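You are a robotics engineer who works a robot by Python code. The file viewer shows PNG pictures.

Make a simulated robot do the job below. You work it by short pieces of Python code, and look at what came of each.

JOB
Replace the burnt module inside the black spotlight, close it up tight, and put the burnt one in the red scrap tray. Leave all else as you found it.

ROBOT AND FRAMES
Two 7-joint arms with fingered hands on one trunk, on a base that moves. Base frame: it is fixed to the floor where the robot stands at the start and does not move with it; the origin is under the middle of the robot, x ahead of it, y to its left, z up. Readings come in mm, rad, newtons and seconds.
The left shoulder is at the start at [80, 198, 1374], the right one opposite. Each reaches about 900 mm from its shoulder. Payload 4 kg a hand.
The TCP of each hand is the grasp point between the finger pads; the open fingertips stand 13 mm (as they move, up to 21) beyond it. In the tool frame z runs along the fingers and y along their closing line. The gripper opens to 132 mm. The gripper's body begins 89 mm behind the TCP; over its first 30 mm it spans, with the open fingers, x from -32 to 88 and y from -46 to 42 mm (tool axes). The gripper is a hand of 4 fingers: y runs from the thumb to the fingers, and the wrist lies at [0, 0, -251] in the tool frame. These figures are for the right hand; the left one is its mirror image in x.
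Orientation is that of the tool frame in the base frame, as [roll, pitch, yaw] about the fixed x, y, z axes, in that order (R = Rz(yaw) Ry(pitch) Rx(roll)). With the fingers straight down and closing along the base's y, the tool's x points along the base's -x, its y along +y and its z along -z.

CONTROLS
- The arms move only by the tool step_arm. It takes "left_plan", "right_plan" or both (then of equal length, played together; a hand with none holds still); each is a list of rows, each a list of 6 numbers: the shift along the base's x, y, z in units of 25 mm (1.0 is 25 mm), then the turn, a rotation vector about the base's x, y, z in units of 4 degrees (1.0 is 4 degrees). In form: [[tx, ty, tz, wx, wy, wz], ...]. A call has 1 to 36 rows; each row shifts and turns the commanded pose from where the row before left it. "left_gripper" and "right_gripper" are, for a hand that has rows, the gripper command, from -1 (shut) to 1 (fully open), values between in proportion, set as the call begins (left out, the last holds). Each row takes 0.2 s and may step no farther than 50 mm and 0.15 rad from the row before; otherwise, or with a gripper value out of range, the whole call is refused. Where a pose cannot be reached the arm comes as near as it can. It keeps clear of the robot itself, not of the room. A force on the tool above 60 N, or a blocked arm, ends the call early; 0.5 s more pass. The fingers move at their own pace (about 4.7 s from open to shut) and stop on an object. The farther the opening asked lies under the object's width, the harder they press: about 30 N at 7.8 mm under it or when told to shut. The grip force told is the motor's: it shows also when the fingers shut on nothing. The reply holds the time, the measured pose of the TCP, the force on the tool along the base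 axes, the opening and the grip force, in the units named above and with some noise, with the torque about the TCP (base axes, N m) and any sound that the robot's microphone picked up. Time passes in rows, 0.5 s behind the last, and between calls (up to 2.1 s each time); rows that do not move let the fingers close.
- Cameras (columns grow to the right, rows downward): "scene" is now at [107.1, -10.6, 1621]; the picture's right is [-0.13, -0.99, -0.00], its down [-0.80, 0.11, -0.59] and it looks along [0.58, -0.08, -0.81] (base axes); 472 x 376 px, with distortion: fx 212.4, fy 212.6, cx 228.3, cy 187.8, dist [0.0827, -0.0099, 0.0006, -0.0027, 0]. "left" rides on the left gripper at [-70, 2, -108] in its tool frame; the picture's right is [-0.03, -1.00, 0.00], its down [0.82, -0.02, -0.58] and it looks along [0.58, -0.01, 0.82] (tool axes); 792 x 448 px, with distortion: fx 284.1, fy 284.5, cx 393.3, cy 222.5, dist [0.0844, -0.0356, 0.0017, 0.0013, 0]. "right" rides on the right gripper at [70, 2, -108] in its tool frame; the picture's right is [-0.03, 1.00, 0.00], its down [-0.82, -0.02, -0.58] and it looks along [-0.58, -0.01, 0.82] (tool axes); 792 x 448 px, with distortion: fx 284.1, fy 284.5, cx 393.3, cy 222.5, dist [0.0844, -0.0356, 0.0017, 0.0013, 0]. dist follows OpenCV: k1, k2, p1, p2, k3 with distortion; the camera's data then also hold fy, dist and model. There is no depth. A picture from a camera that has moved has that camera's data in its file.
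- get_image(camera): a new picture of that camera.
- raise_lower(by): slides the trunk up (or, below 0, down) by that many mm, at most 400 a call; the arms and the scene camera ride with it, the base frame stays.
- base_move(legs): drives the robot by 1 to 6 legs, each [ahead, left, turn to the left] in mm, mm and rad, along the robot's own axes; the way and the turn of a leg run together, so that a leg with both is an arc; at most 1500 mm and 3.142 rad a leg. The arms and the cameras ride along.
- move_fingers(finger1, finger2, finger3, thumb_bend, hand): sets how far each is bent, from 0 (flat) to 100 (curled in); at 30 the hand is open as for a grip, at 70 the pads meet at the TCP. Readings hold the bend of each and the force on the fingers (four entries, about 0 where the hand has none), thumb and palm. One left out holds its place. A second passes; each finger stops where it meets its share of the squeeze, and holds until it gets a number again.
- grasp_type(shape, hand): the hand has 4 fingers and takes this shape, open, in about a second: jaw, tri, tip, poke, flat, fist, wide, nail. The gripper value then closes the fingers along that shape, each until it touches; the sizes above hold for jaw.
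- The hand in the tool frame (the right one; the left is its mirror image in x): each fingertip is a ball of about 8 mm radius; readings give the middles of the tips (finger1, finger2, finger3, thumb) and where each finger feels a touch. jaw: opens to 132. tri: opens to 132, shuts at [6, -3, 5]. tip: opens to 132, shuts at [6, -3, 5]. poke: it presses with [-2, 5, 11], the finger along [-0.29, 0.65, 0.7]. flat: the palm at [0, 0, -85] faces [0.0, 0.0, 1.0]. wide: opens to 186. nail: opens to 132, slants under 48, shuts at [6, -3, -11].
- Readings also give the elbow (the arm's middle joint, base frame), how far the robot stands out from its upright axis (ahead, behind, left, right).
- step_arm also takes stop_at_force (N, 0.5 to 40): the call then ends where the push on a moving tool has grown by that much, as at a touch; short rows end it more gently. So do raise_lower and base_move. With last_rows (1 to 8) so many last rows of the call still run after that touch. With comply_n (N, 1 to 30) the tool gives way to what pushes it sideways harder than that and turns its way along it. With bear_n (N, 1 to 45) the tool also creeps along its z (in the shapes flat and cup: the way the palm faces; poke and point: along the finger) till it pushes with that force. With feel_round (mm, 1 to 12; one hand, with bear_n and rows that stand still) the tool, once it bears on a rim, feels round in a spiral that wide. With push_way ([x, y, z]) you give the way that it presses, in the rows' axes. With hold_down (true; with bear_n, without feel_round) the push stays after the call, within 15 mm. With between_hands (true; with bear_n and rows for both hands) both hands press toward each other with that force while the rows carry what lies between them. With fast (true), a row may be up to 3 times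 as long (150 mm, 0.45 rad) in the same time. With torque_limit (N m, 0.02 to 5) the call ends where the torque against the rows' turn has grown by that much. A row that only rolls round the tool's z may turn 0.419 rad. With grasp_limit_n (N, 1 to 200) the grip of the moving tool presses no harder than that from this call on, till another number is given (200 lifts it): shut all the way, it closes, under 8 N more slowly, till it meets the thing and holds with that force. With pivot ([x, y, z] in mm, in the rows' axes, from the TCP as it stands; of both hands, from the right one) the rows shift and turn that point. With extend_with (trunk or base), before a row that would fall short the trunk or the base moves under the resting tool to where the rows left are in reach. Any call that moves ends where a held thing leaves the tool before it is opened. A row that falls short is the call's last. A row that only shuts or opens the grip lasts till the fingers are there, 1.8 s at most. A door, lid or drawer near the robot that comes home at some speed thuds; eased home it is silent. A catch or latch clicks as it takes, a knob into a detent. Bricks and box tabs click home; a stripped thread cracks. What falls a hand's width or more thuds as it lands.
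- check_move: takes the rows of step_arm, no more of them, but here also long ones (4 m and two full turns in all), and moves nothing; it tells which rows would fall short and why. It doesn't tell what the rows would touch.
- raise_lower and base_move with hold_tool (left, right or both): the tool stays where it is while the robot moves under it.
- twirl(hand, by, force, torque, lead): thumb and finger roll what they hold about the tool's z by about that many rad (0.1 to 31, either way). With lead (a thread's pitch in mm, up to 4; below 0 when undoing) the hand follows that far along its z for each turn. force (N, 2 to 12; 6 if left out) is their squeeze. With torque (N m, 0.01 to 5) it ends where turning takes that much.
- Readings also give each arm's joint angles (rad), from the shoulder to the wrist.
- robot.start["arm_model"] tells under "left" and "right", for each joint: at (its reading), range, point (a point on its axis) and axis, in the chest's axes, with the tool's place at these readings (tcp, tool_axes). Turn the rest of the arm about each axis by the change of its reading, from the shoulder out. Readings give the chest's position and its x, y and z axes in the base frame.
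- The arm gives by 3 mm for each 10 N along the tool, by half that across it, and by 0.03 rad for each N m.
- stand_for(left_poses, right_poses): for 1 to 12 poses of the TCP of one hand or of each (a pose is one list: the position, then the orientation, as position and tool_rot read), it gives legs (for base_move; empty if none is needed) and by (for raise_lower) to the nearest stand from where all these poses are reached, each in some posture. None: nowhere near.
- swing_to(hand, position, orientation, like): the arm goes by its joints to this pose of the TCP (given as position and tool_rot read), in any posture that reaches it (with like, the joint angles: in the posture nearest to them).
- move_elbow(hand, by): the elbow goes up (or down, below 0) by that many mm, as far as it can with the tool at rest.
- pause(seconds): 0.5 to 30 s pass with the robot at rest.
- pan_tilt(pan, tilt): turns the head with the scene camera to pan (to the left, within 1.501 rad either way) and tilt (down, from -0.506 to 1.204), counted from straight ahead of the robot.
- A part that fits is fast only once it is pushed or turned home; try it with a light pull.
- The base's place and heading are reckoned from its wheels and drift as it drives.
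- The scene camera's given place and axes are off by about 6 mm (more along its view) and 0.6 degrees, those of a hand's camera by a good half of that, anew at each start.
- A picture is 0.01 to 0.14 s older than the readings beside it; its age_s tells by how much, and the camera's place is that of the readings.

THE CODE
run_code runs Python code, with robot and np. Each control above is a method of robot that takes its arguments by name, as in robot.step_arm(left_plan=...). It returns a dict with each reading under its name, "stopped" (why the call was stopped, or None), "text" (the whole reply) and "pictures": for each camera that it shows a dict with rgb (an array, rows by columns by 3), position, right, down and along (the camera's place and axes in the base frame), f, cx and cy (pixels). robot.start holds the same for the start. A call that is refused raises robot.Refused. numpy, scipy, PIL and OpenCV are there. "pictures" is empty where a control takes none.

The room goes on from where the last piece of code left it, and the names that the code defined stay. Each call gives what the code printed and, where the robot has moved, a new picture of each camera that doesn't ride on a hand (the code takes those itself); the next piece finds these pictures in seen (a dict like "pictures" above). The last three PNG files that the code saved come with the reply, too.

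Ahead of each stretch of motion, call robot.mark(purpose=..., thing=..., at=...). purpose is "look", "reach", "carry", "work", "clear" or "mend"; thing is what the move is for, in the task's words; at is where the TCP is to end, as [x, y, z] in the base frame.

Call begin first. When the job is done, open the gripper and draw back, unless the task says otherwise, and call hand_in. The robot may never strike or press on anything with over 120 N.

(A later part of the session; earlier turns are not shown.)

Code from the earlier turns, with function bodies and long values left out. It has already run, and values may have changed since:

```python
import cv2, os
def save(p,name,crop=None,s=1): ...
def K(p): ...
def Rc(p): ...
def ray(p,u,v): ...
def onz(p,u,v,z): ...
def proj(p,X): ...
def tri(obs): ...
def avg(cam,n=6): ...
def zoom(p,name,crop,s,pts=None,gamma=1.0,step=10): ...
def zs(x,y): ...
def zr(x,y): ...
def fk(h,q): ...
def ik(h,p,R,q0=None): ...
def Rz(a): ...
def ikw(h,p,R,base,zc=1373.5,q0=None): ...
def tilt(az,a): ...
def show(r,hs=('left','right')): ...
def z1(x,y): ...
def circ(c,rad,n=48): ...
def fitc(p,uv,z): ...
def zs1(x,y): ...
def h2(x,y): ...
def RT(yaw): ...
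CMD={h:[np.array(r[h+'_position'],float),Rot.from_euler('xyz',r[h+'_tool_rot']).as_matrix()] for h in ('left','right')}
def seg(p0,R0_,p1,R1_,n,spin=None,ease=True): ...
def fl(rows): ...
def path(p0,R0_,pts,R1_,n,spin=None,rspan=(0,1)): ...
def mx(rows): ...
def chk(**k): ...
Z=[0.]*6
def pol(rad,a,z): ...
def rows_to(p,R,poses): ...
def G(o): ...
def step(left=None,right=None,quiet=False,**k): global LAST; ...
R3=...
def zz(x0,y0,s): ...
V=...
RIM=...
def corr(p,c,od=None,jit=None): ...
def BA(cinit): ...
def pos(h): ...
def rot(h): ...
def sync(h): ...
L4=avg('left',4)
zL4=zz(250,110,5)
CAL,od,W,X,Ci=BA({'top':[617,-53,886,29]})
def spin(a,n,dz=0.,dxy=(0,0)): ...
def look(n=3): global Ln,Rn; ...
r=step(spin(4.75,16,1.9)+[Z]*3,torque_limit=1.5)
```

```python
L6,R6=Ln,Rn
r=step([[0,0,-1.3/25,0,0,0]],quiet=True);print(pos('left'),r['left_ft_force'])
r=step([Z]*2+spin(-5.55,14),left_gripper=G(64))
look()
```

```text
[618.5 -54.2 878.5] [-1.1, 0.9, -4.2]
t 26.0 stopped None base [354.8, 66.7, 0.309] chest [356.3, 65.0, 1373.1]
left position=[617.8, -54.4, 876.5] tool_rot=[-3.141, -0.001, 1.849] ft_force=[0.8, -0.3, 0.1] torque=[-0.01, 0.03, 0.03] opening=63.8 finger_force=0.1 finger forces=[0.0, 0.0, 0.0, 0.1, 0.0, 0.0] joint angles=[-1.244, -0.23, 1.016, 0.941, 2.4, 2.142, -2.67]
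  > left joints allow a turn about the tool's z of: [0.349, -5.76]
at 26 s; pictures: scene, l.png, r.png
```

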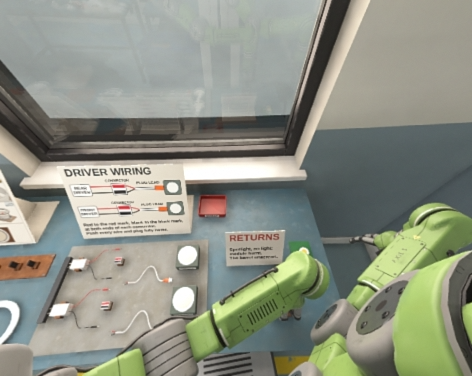

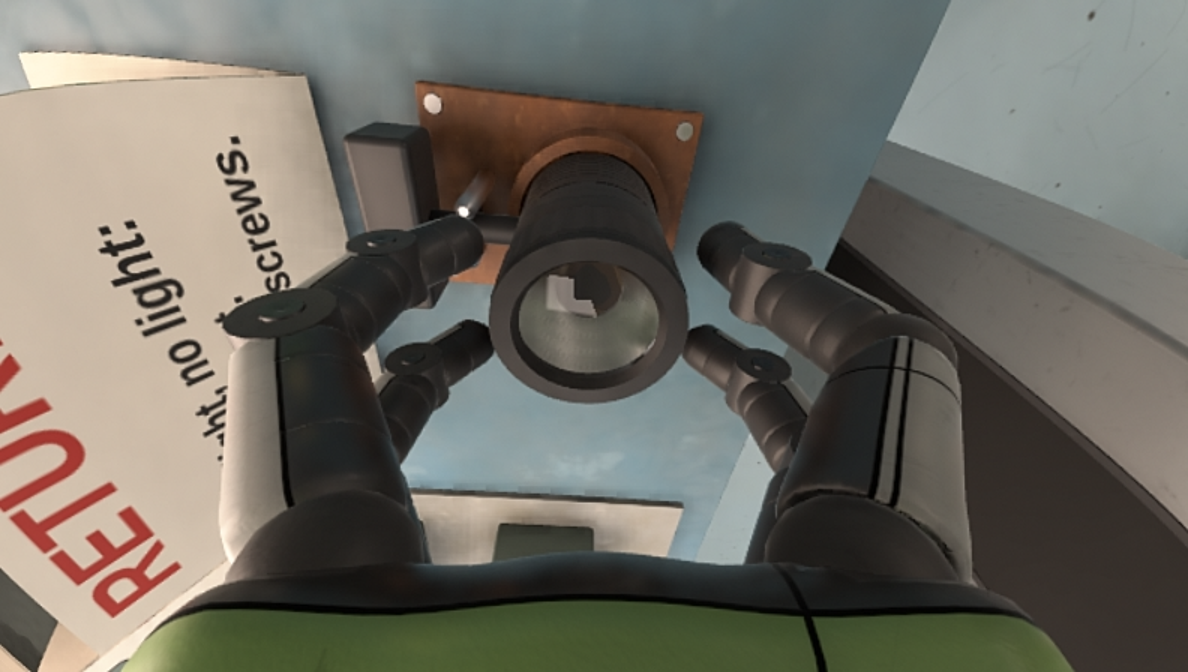

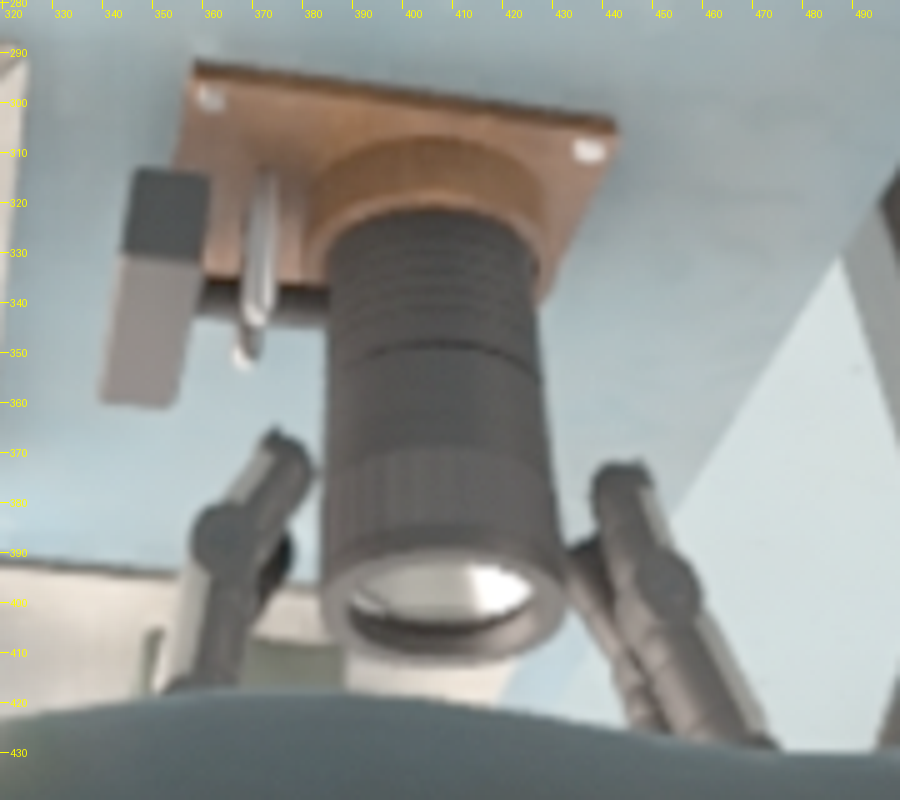

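```python
L7,R7=Ln,Rn
def shift(a,b,box):
    g=lambda p:cv2.cvtColor(p['rgb'],cv2.COLOR_RGB2GRAY).astype(np.float32)
    x0,y0,x1,y1=box;M=np.array([[1,0,x0],[0,1,y0]],np.float32)
    try: cc,M=cv2.findTransformECC(g(a)[y0:y1,x0:x1].copy(),g(b),M,cv2.MOTION_TRANSLATION,(3,200,1e-6),None,1)
    except cv2.error: return None
    return (M[:,2]-[x0,y0]).round(2),round(cc,3)
BLK=(336,331,360,364);TOP=(384,403,428,415)
print(shift(R3,R7,TOP),shift(R3,R7,BLK),shift(R3,R6,BLK))
q=W['R3'];print('px/mm',proj(q,[605,-27,888])-proj(q,[605,-27,887]),proj(q,[690,-40,833])-proj(q,[690,-40,832]))
r=step([Z],left_gripper=-1,quiet=True);print(r['left_opening'],r['left_finger forces'],pos('left'))
r=step(spin(2.8,10,1.3)+[Z]*2,torque_limit=1.5)
look();print(shift(R3,Rn,BLK))
```

```text
(array([0.48, 0.53]), 0.976) (array([0.16, 0.29]), 0.991) (array([-0.05,  1.61]), 0.993)
px/mm [[0.04  0.969]] [[-0.101  0.749]]
41.1 [28.3, 27.8, 25.1, 0.0, 27.8, 0.0] [618.2 -54.1 876.2]
t 30.9 stopped None base [354.8, 66.7, 0.309] chest [356.8, 64.7, 1373.1]
left position=[617.8, -53.2, 877.3] tool_rot=[3.14, -0.003, -1.641] ft_force=[-0.1, -0.6, -2.0] torque=[-0.02, 0.06, -0.01] opening=41.1 finger_force=29.6 finger forces=[28.4, 29.8, 26.9, 0.0, 30.9, 0.1] joint angles=[-1.239, -0.075, 0.646, 1.265, 2.288, 2.321, 0.007]
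  > left_mean force: [0.26, -0.82, -0.83]
  > left_touch: [[-15.5, 24.9, 5.2], [15.9, 24.1, 4.6], [15.8, -22.8, 4.3], [-16.9, -22.1, 4.1]]
  > right_mean force: [-0.01, -0.4, 0.32]
  > left joints allow a turn about the tool's z of: [3.142, -3.142]
(array([0.05, 0.43]), 0.997)
at 31 s; pictures: scene, l.png, r.png
```

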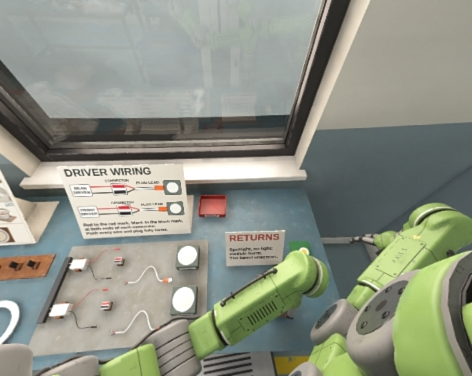

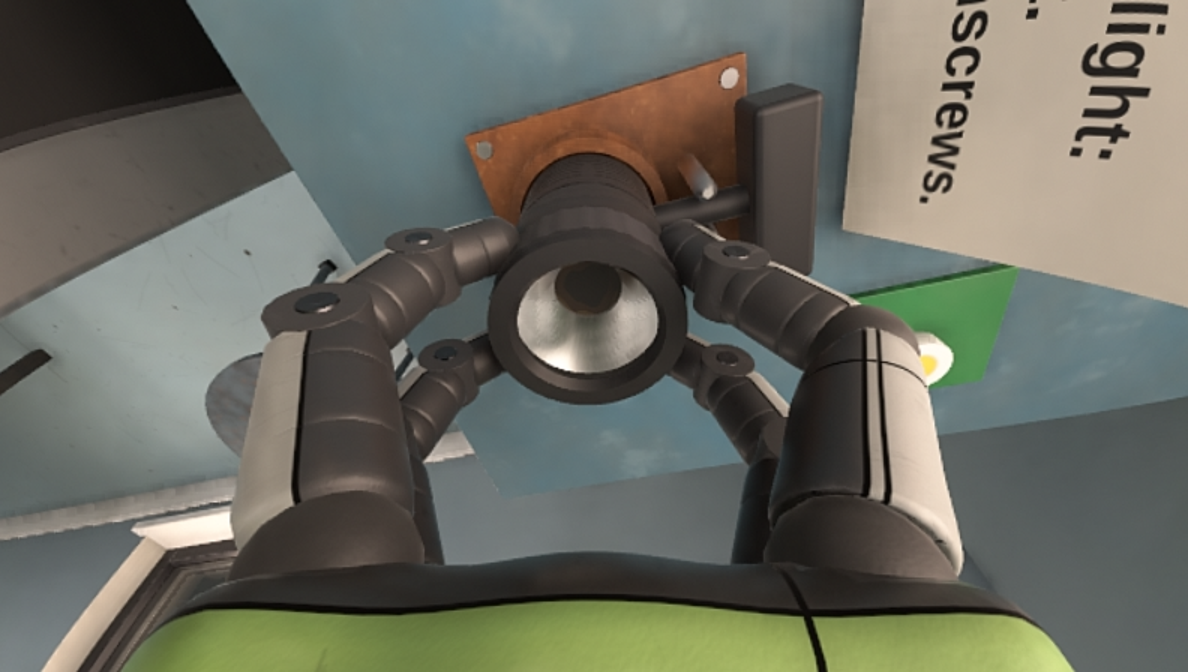

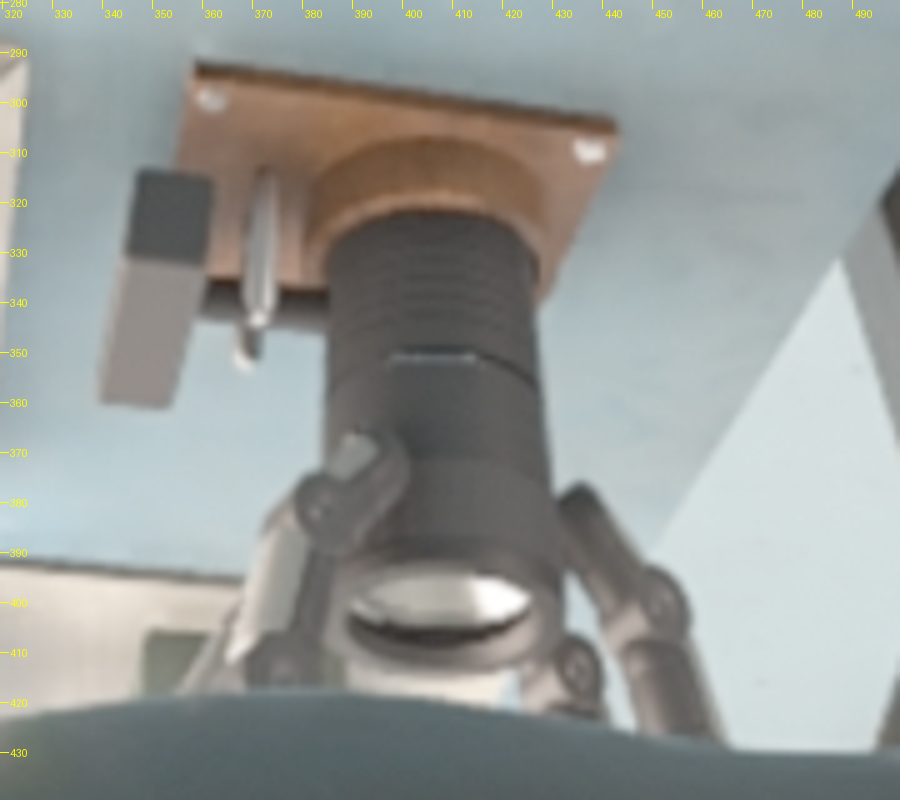

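```python
L8,R8=Ln,Rn
r=step(spin(2.75,10,1.2)+[Z]*3,torque_limit=1.5)
look();print(shift(R3,Rn,BLK))
```

```text
t 34.0 stopped None base [354.8, 66.7, 0.309] chest [356.8, 64.6, 1373.1]
left position=[618.4, -52.8, 878.8] tool_rot=[-3.14, 0.001, 1.11] ft_force=[0.0, -0.3, -3.7] torque=[-0.02, 0.05, 0.02] opening=41.1 finger_force=29.9 finger forces=[29.0, 30.0, 27.0, 0.0, 31.2, 0.0] joint angles=[-1.241, 0.094, 0.293, 1.52, 2.192, 2.454, 2.663]
  > left_mean force: [0.27, -0.3, -4.18]
  > left_touch: [[-16.3, 25.0, 5.3], [16.5, 23.5, 4.2], [16.1, -23.1, 3.4], [-17.2, -23.0, 5.6]]
  > right_mean force: [-0.11, -0.42, 0.07]
  > left joints allow a turn about the tool's z of: [5.934, -0.349]
(array([-0.02,  1.09]), 0.995)
at 34 s; pictures: scene, l.png, r.png
```

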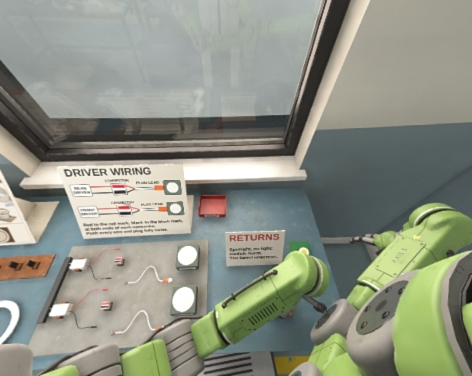

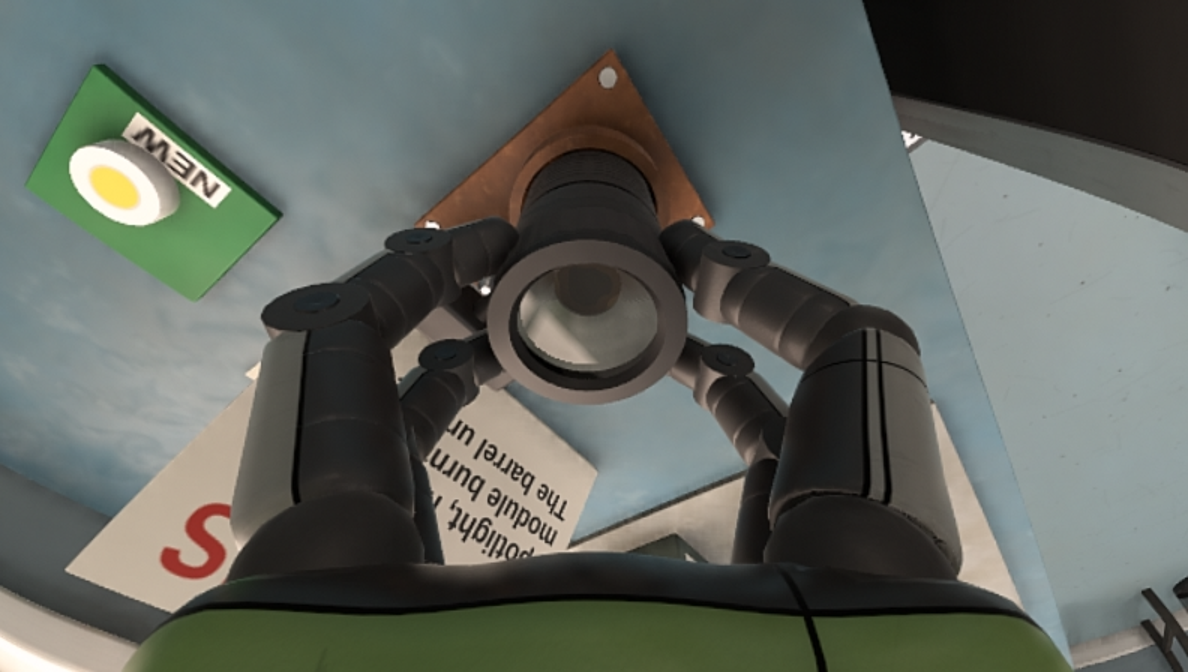

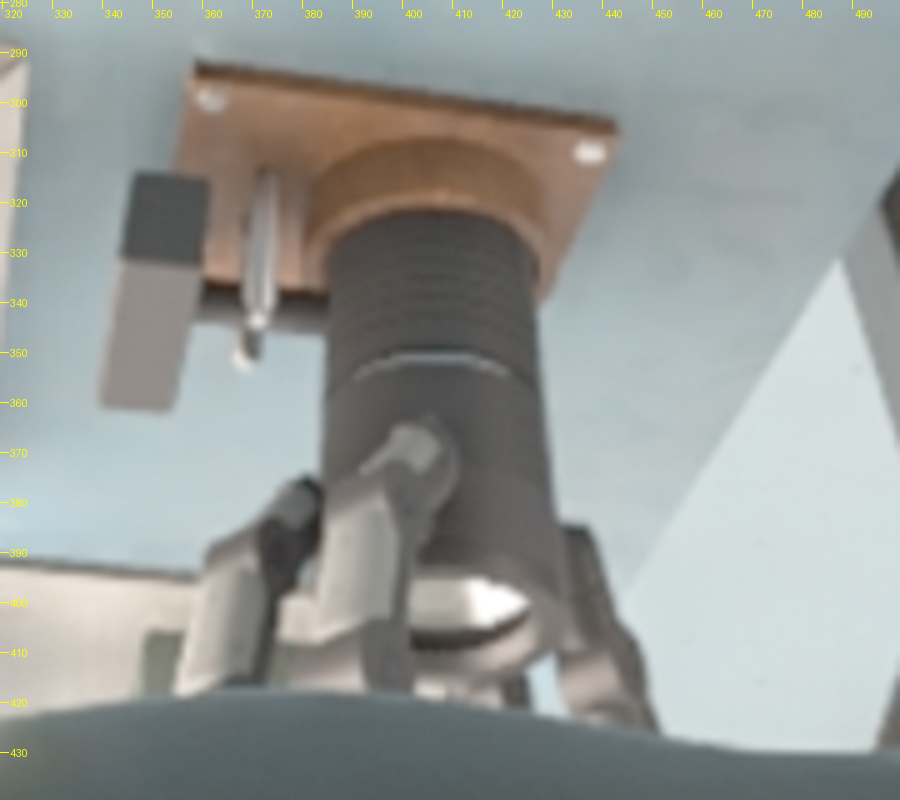

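```python
r=step([[0,0,-1.2/25,0,0,0],Z]+spin(-5.55,14),left_gripper=G(64),quiet=True);print(r['stopped'],pos('left'))
r=step([Z],left_gripper=-1,quiet=True);print(r['left_opening'],r['left_finger forces'],pos('left'))
r=step(spin(2.8,9,2.0)+[Z]*2,torque_limit=1.5)
look();print(shift(R3,Rn,BLK))
```

```text
None [617.5 -53.8 879.9]
42.4 [27.8, 27.8, 26.0, 0.0, 26.5, 0.0] [617.4 -53.2 877.8]
t 42.1 stopped None base [354.8, 66.7, 0.309] chest [357.8, 64.4, 1376.7]
left position=[618.8, -53.0, 878.9] tool_rot=[3.137, 0.002, -1.637] ft_force=[0.0, -0.6, -0.6] torque=[-0.07, 0.01, 0.02] opening=42.4 finger_force=30.3 finger forces=[27.6, 27.7, 26.1, 0.1, 26.4, 0.1] joint angles=[-1.241, -0.068, 0.641, 1.258, 2.29, 2.32, 0.014]
  > left_mean force: [0.04, -0.44, -0.86]
  > left_touch: [[-15.8, 23.8, 4.1], [16.0, 24.7, 3.7], [16.3, -23.9, 4.4], [-16.8, -22.6, 4.6]]
  > right_mean force: [-0.04, -0.21, 0.42]
  > left joints allow a turn about the tool's z of: [3.142, -3.142]
(array([0.21, 0.28]), 0.996)
at 42 s; pictures: scene, l.png, r.png
```

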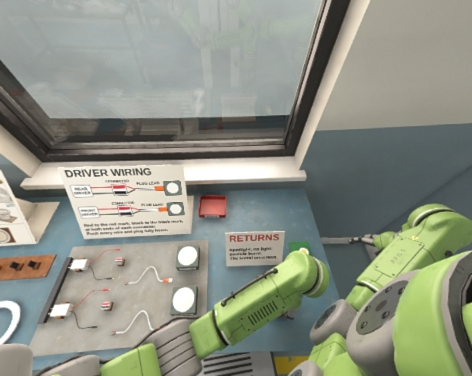

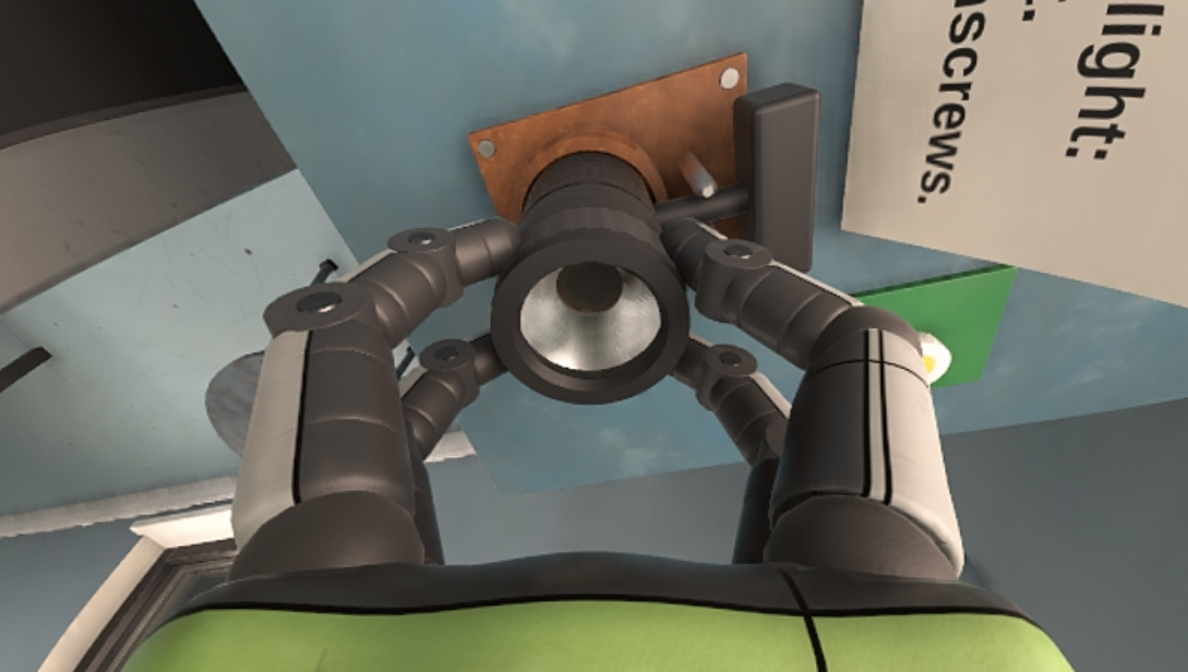

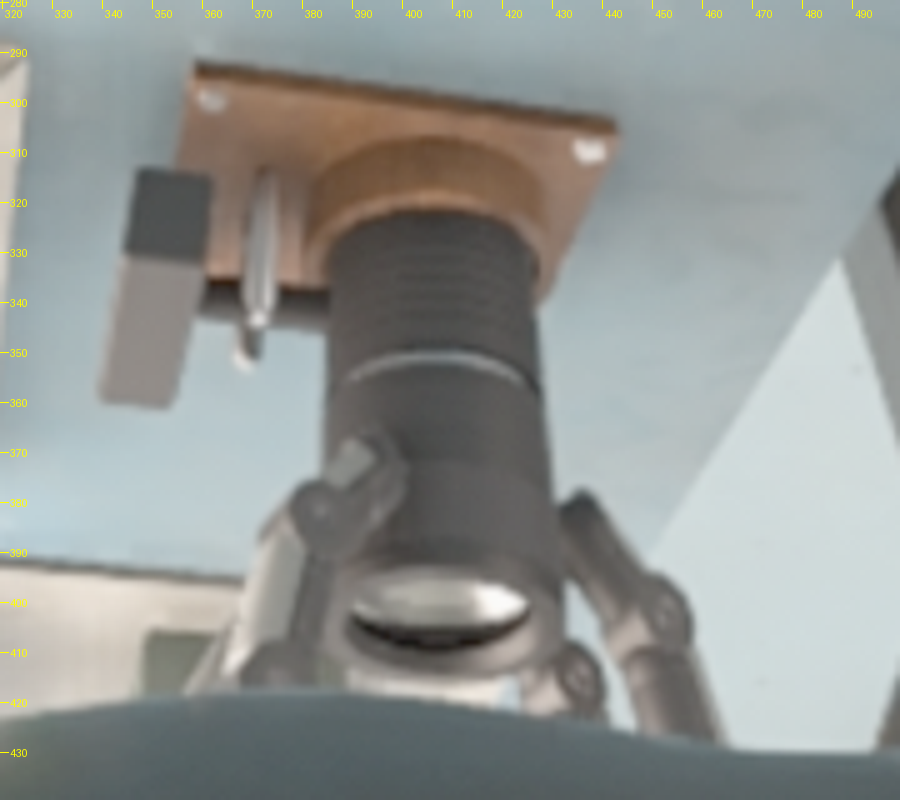

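```python
L9,R9=Ln,Rn;P9=pos('left');Q9=rot('left')
r=step(spin(1.2,4,2.5)+[Z]*2,torque_limit=1.5)
look();print(shift(R3,Rn,BLK))
```

```text
t 43.8 stopped None base [354.8, 66.7, 0.309] chest [357.8, 64.4, 1376.7]
left position=[618.2, -53.9, 881.7] tool_rot=[3.132, 0.005, -0.438] ft_force=[0.1, 0.0, -4.8] torque=[0.0, 0.0, 0.01] opening=42.7 finger_force=30.4 finger forces=[27.5, 29.6, 27.4, 0.1, 30.0, 0.1] joint angles=[-1.237, 0.0, 0.485, 1.388, 2.248, 2.389, 1.161]
  > left_mean force: [0.09, -0.04, -4.25]
  > left_touch: [[-15.5, 24.7, 4.0], [15.5, 24.6, 4.0], [16.2, -24.7, 3.0], [-15.8, -24.0, 4.7]]
  > right_mean force: [-0.12, -0.26, 0.26]
  > left joints allow a turn about the tool's z of: [4.363, -1.92]
(array([0.11, 1.82]), 0.995)
at 44 s; pictures: scene, l.png, r.png
```

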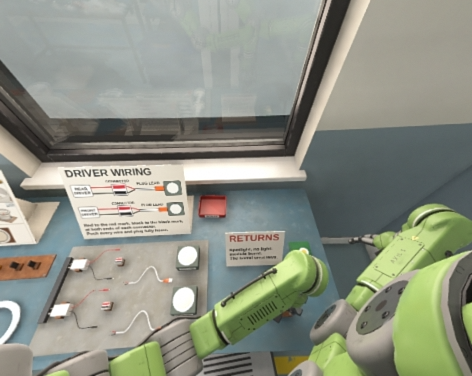

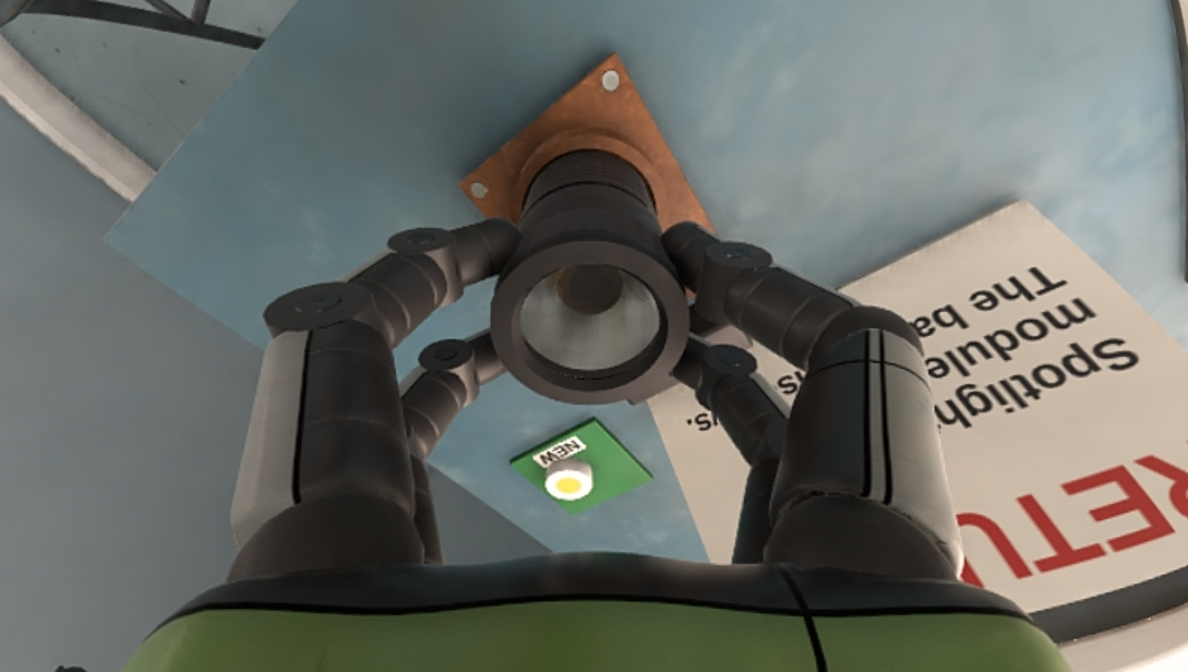

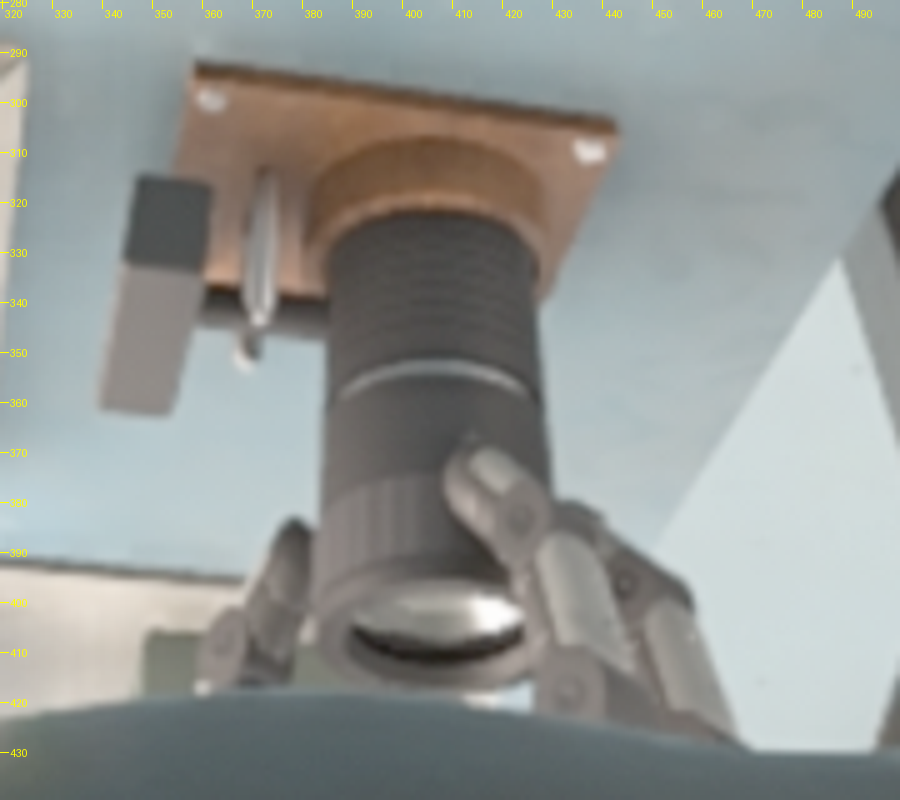

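```python
r=step(spin(1.65,6,-0.6)+[Z]*2,torque_limit=1.5)
look();print(shift(R3,Rn,BLK))
```

```text
t 45.9 stopped None base [354.8, 66.7, 0.309] chest [357.8, 64.3, 1376.7]
left position=[618.6, -54.0, 881.6] tool_rot=[-3.139, 0.001, 1.208] ft_force=[-0.5, 0.0, -4.1] torque=[-0.02, 0.04, -0.07] opening=42.5 finger_force=30.3 finger forces=[29.0, 28.9, 28.1, 0.0, 30.3, 0.1] joint angles=[-1.239, 0.101, 0.279, 1.527, 2.194, 2.452, 2.763]
  > left_mean force: [-0.15, -0.42, -4.09]
  > left_touch: [[-15.8, 23.7, 4.7], [16.0, 23.0, 4.6], [15.6, -24.6, 4.2], [-16.4, -24.1, 4.5]]
  > right_mean force: [-0.1, 0.34, -0.07]
  > left joints allow a turn about the tool's z of: [6.109, -0.175]
(array([-0.35,  1.65]), 0.993)
at 46 s; pictures: scene, l.png, r.png
```

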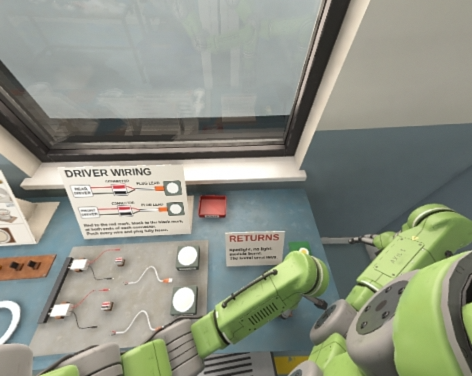

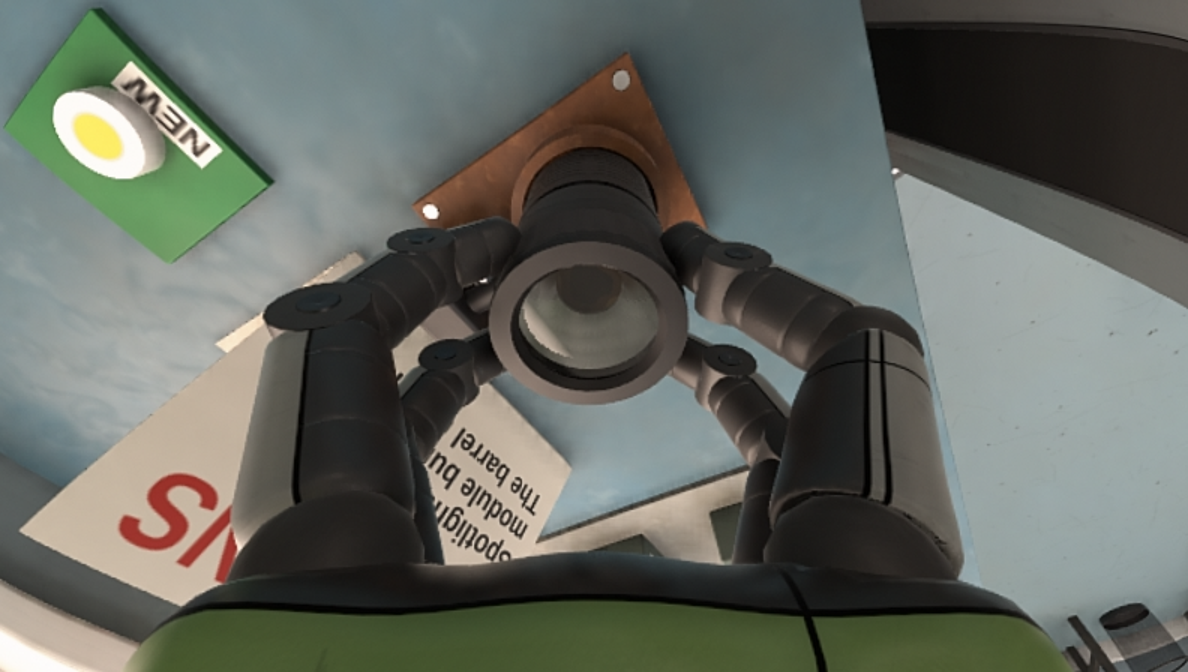

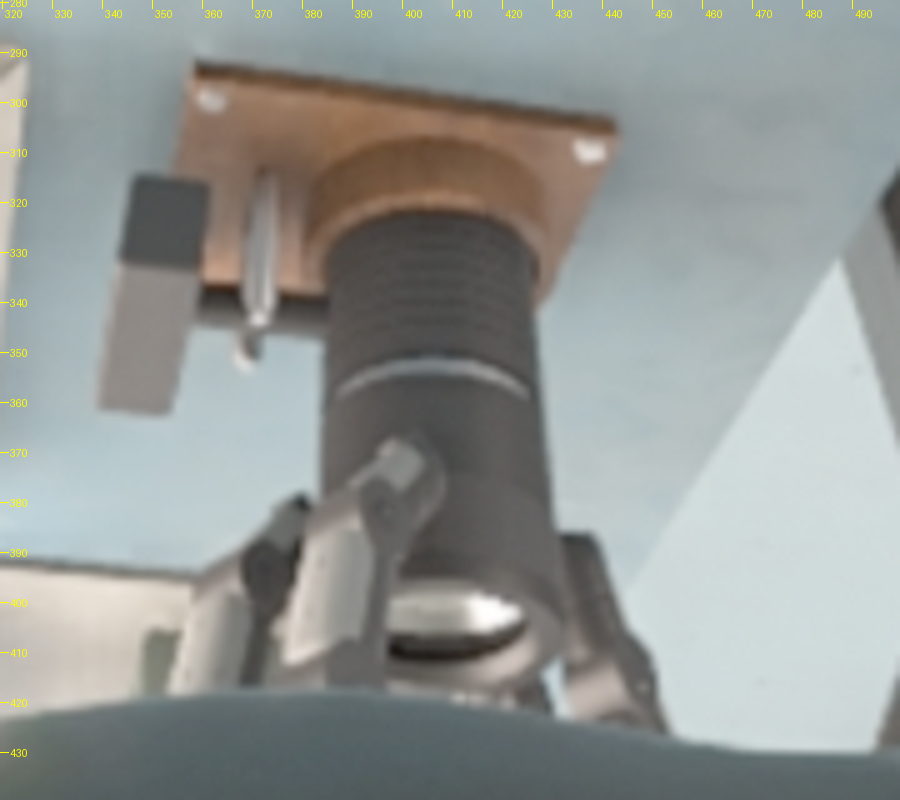

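```python
r=step([[0,0,-1.7/25,0,0,0],Z]+spin(-5.6,14),left_gripper=G(64),quiet=True);print(r['stopped'],pos('left'))
r=step([Z],left_gripper=-1,quiet=True);print(r['left_opening'],r['left_finger forces'],pos('left'))
r=step(spin(2.8,9,2.2),torque_limit=1.5,quiet=True);print(r['stopped'],pos('left'),r['left_ft_force'],shift(R3,avg('right',3),BLK))
r=step(spin(2.8,9,0.8)+[Z]*2,torque_limit=1.5)
look();print(shift(R3,Rn,BLK))
```

```text
None [618.4 -54.  879.9]
40.8 [28.6, 29.0, 26.2, 0.0, 28.4, 0.0] [618.3 -54.  878.8]
None [617.5 -53.5 880.7] [-0.3, 0.0, -0.8] (array([ 0.34, -0.18]), 0.996)
t 57.9 stopped None base [354.8, 66.7, 0.309] chest [357.5, 64.5, 1376.7]
left position=[617.4, -53.8, 883.0] tool_rot=[3.137, 0.005, 1.211] ft_force=[0.1, -0.5, -0.9] torque=[0.03, -0.02, -0.01] opening=40.8 finger_force=29.9 finger forces=[28.7, 30.6, 28.1, 0.1, 31.2, 0.0] joint angles=[-1.241, 0.113, 0.248, 1.553, 2.192, 2.456, 2.765]
  > left_mean force: [-0.03, -0.04, -0.57]
  > left_touch: [[-15.3, 24.2, 4.2], [15.6, 24.6, 5.0], [15.9, -24.6, 4.2], [-17.5, -23.0, 4.2]]
  > right_mean force: [-0.08, -0.12, 0.14]
  > left joints allow a turn about the tool's z of: [6.109, -0.175]
(array([ 0.4, -0.2]), 0.996)
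at 58 s; pictures: scene, l.png, r.png
```

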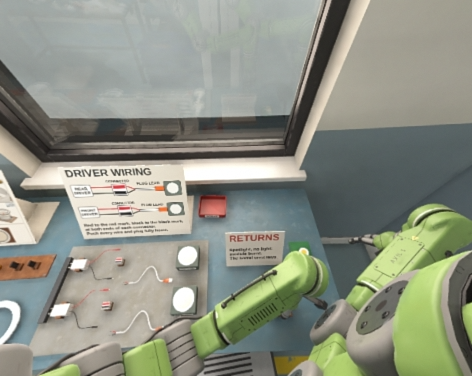

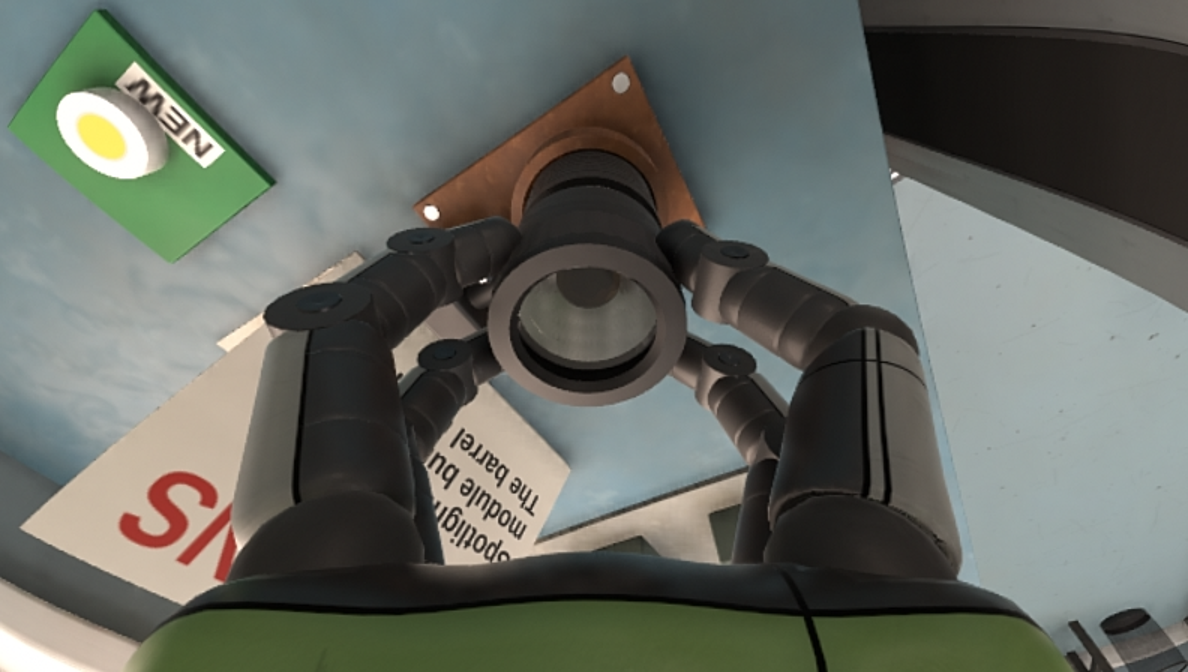

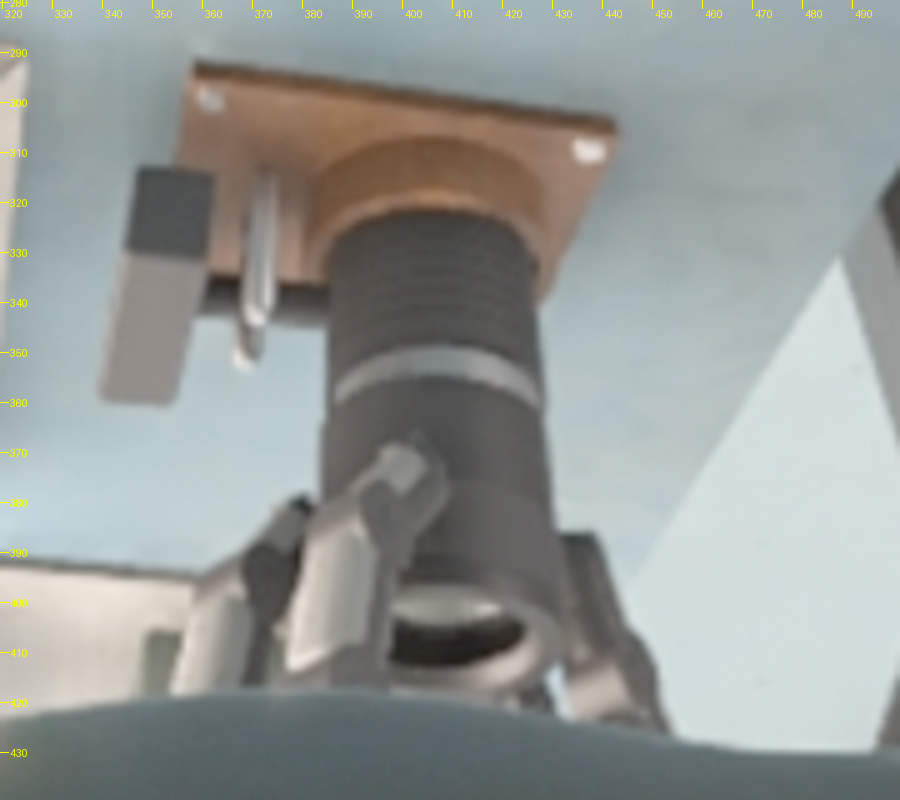

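```python
LF,RF=Ln,Rn;PF=pos('left');QF=rot('left');CF=[CMD['left'][0].copy(),CMD['left'][1].copy()];print(CF[0],PF)
robot.mark(purpose='carry',thing='barrel of the black spotlight',at=[617.6,-53.8,948])
r=step(spin(0,6,25)+[Z]*2,stop_at_force=4)
look();print(shift(R3,Rn,BLK))
```

```text
[616.6 -53.3 881.9] [617.4 -53.8 883. ]
t 60.0 stopped None base [354.8, 66.7, 0.309] chest [357.5, 64.5, 1376.7]
left position=[618.4, -53.4, 906.6] tool_rot=[3.139, 0.005, 1.211] ft_force=[0.2, -0.2, 0.1] torque=[-0.02, -0.01, -0.01] opening=40.9 finger_force=30.0 finger forces=[28.7, 30.2, 28.3, 0.0, 30.4, 0.0] joint angles=[-1.241, 0.091, 0.33, 1.559, 2.084, 2.595, 2.655]
  > left_mean force: [-0.16, -0.24, -0.6]
  > left_touch: [[-15.9, 23.6, 4.7], [15.3, 25.4, 4.9], [16.0, -23.9, 4.5], [-17.5, -21.9, 3.3]]
  > right_mean force: [-0.03, 0.02, -0.17]
  > left joints allow a turn about the tool's z of: [6.109, -0.349]
(array([ 0.36, -0.19]), 0.996)
at 60 s; pictures: scene, l.png, r.png
```

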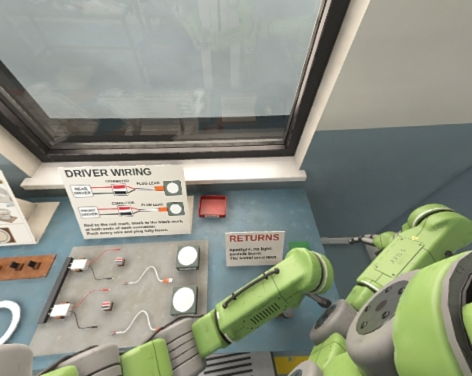

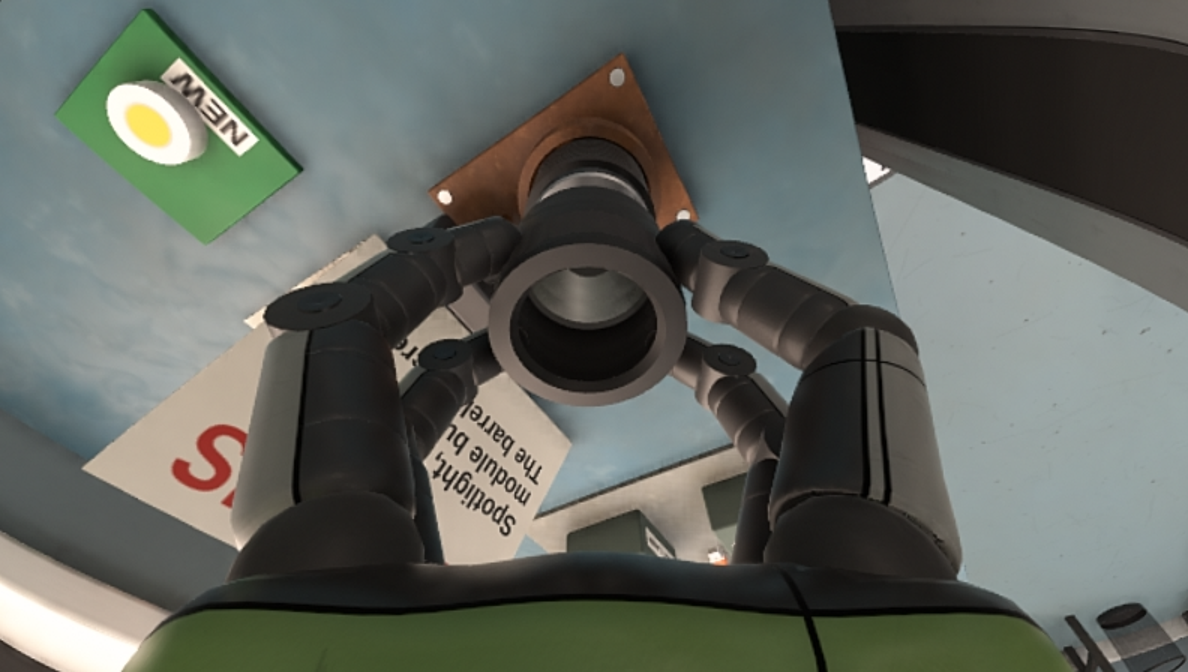

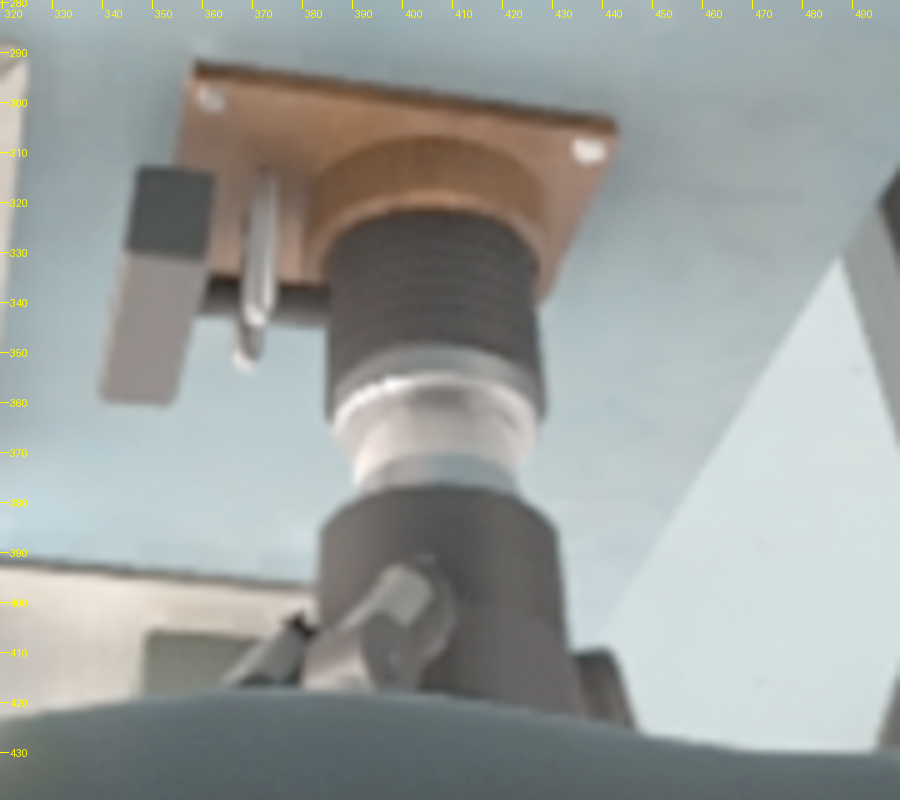

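```python
L25,R25=Ln,Rn;P25=pos('left')
rows=spin(0,8,38);c=chk(left_plan=fl(rows));print(c)
if c.startswith('every'):
    r=step(rows+[Z]*2,stop_at_force=4)
    look(6);print(shift(R3,Rn,BLK));zoom(Rn,'r.png',(350,320,470,440),9,gamma=0.8)
```

```text
every row is in reach
t 62.5 stopped None base [354.8, 66.7, 0.309] chest [357.5, 64.5, 1376.7]
left position=[617.3, -53.0, 945.3] tool_rot=[3.14, 0.003, 1.211] ft_force=[0.2, -0.8, 0.0] torque=[-0.02, -0.02, 0.0] opening=40.9 finger_force=29.6 finger forces=[28.8, 30.4, 28.6, 0.1, 30.5, 0.0] joint angles=[-1.241, 0.024, 0.541, 1.492, 1.88, 2.827, 2.45]
  > left_mean force: [-0.34, -0.03, -0.61]
  > left_touch: [[-15.7, 24.0, 5.4], [16.0, 25.4, 5.2], [15.9, -23.4, 4.2], [-16.7, -22.5, 4.3]]
  > right_mean force: [-0.16, 0.02, -0.15]
  > left joints allow a turn about the tool's z of: [5.934, -0.524]
(array([ 0.31, -0.18]), 0.996)
at 63 s; pictures: scene, l.png, r.png
```

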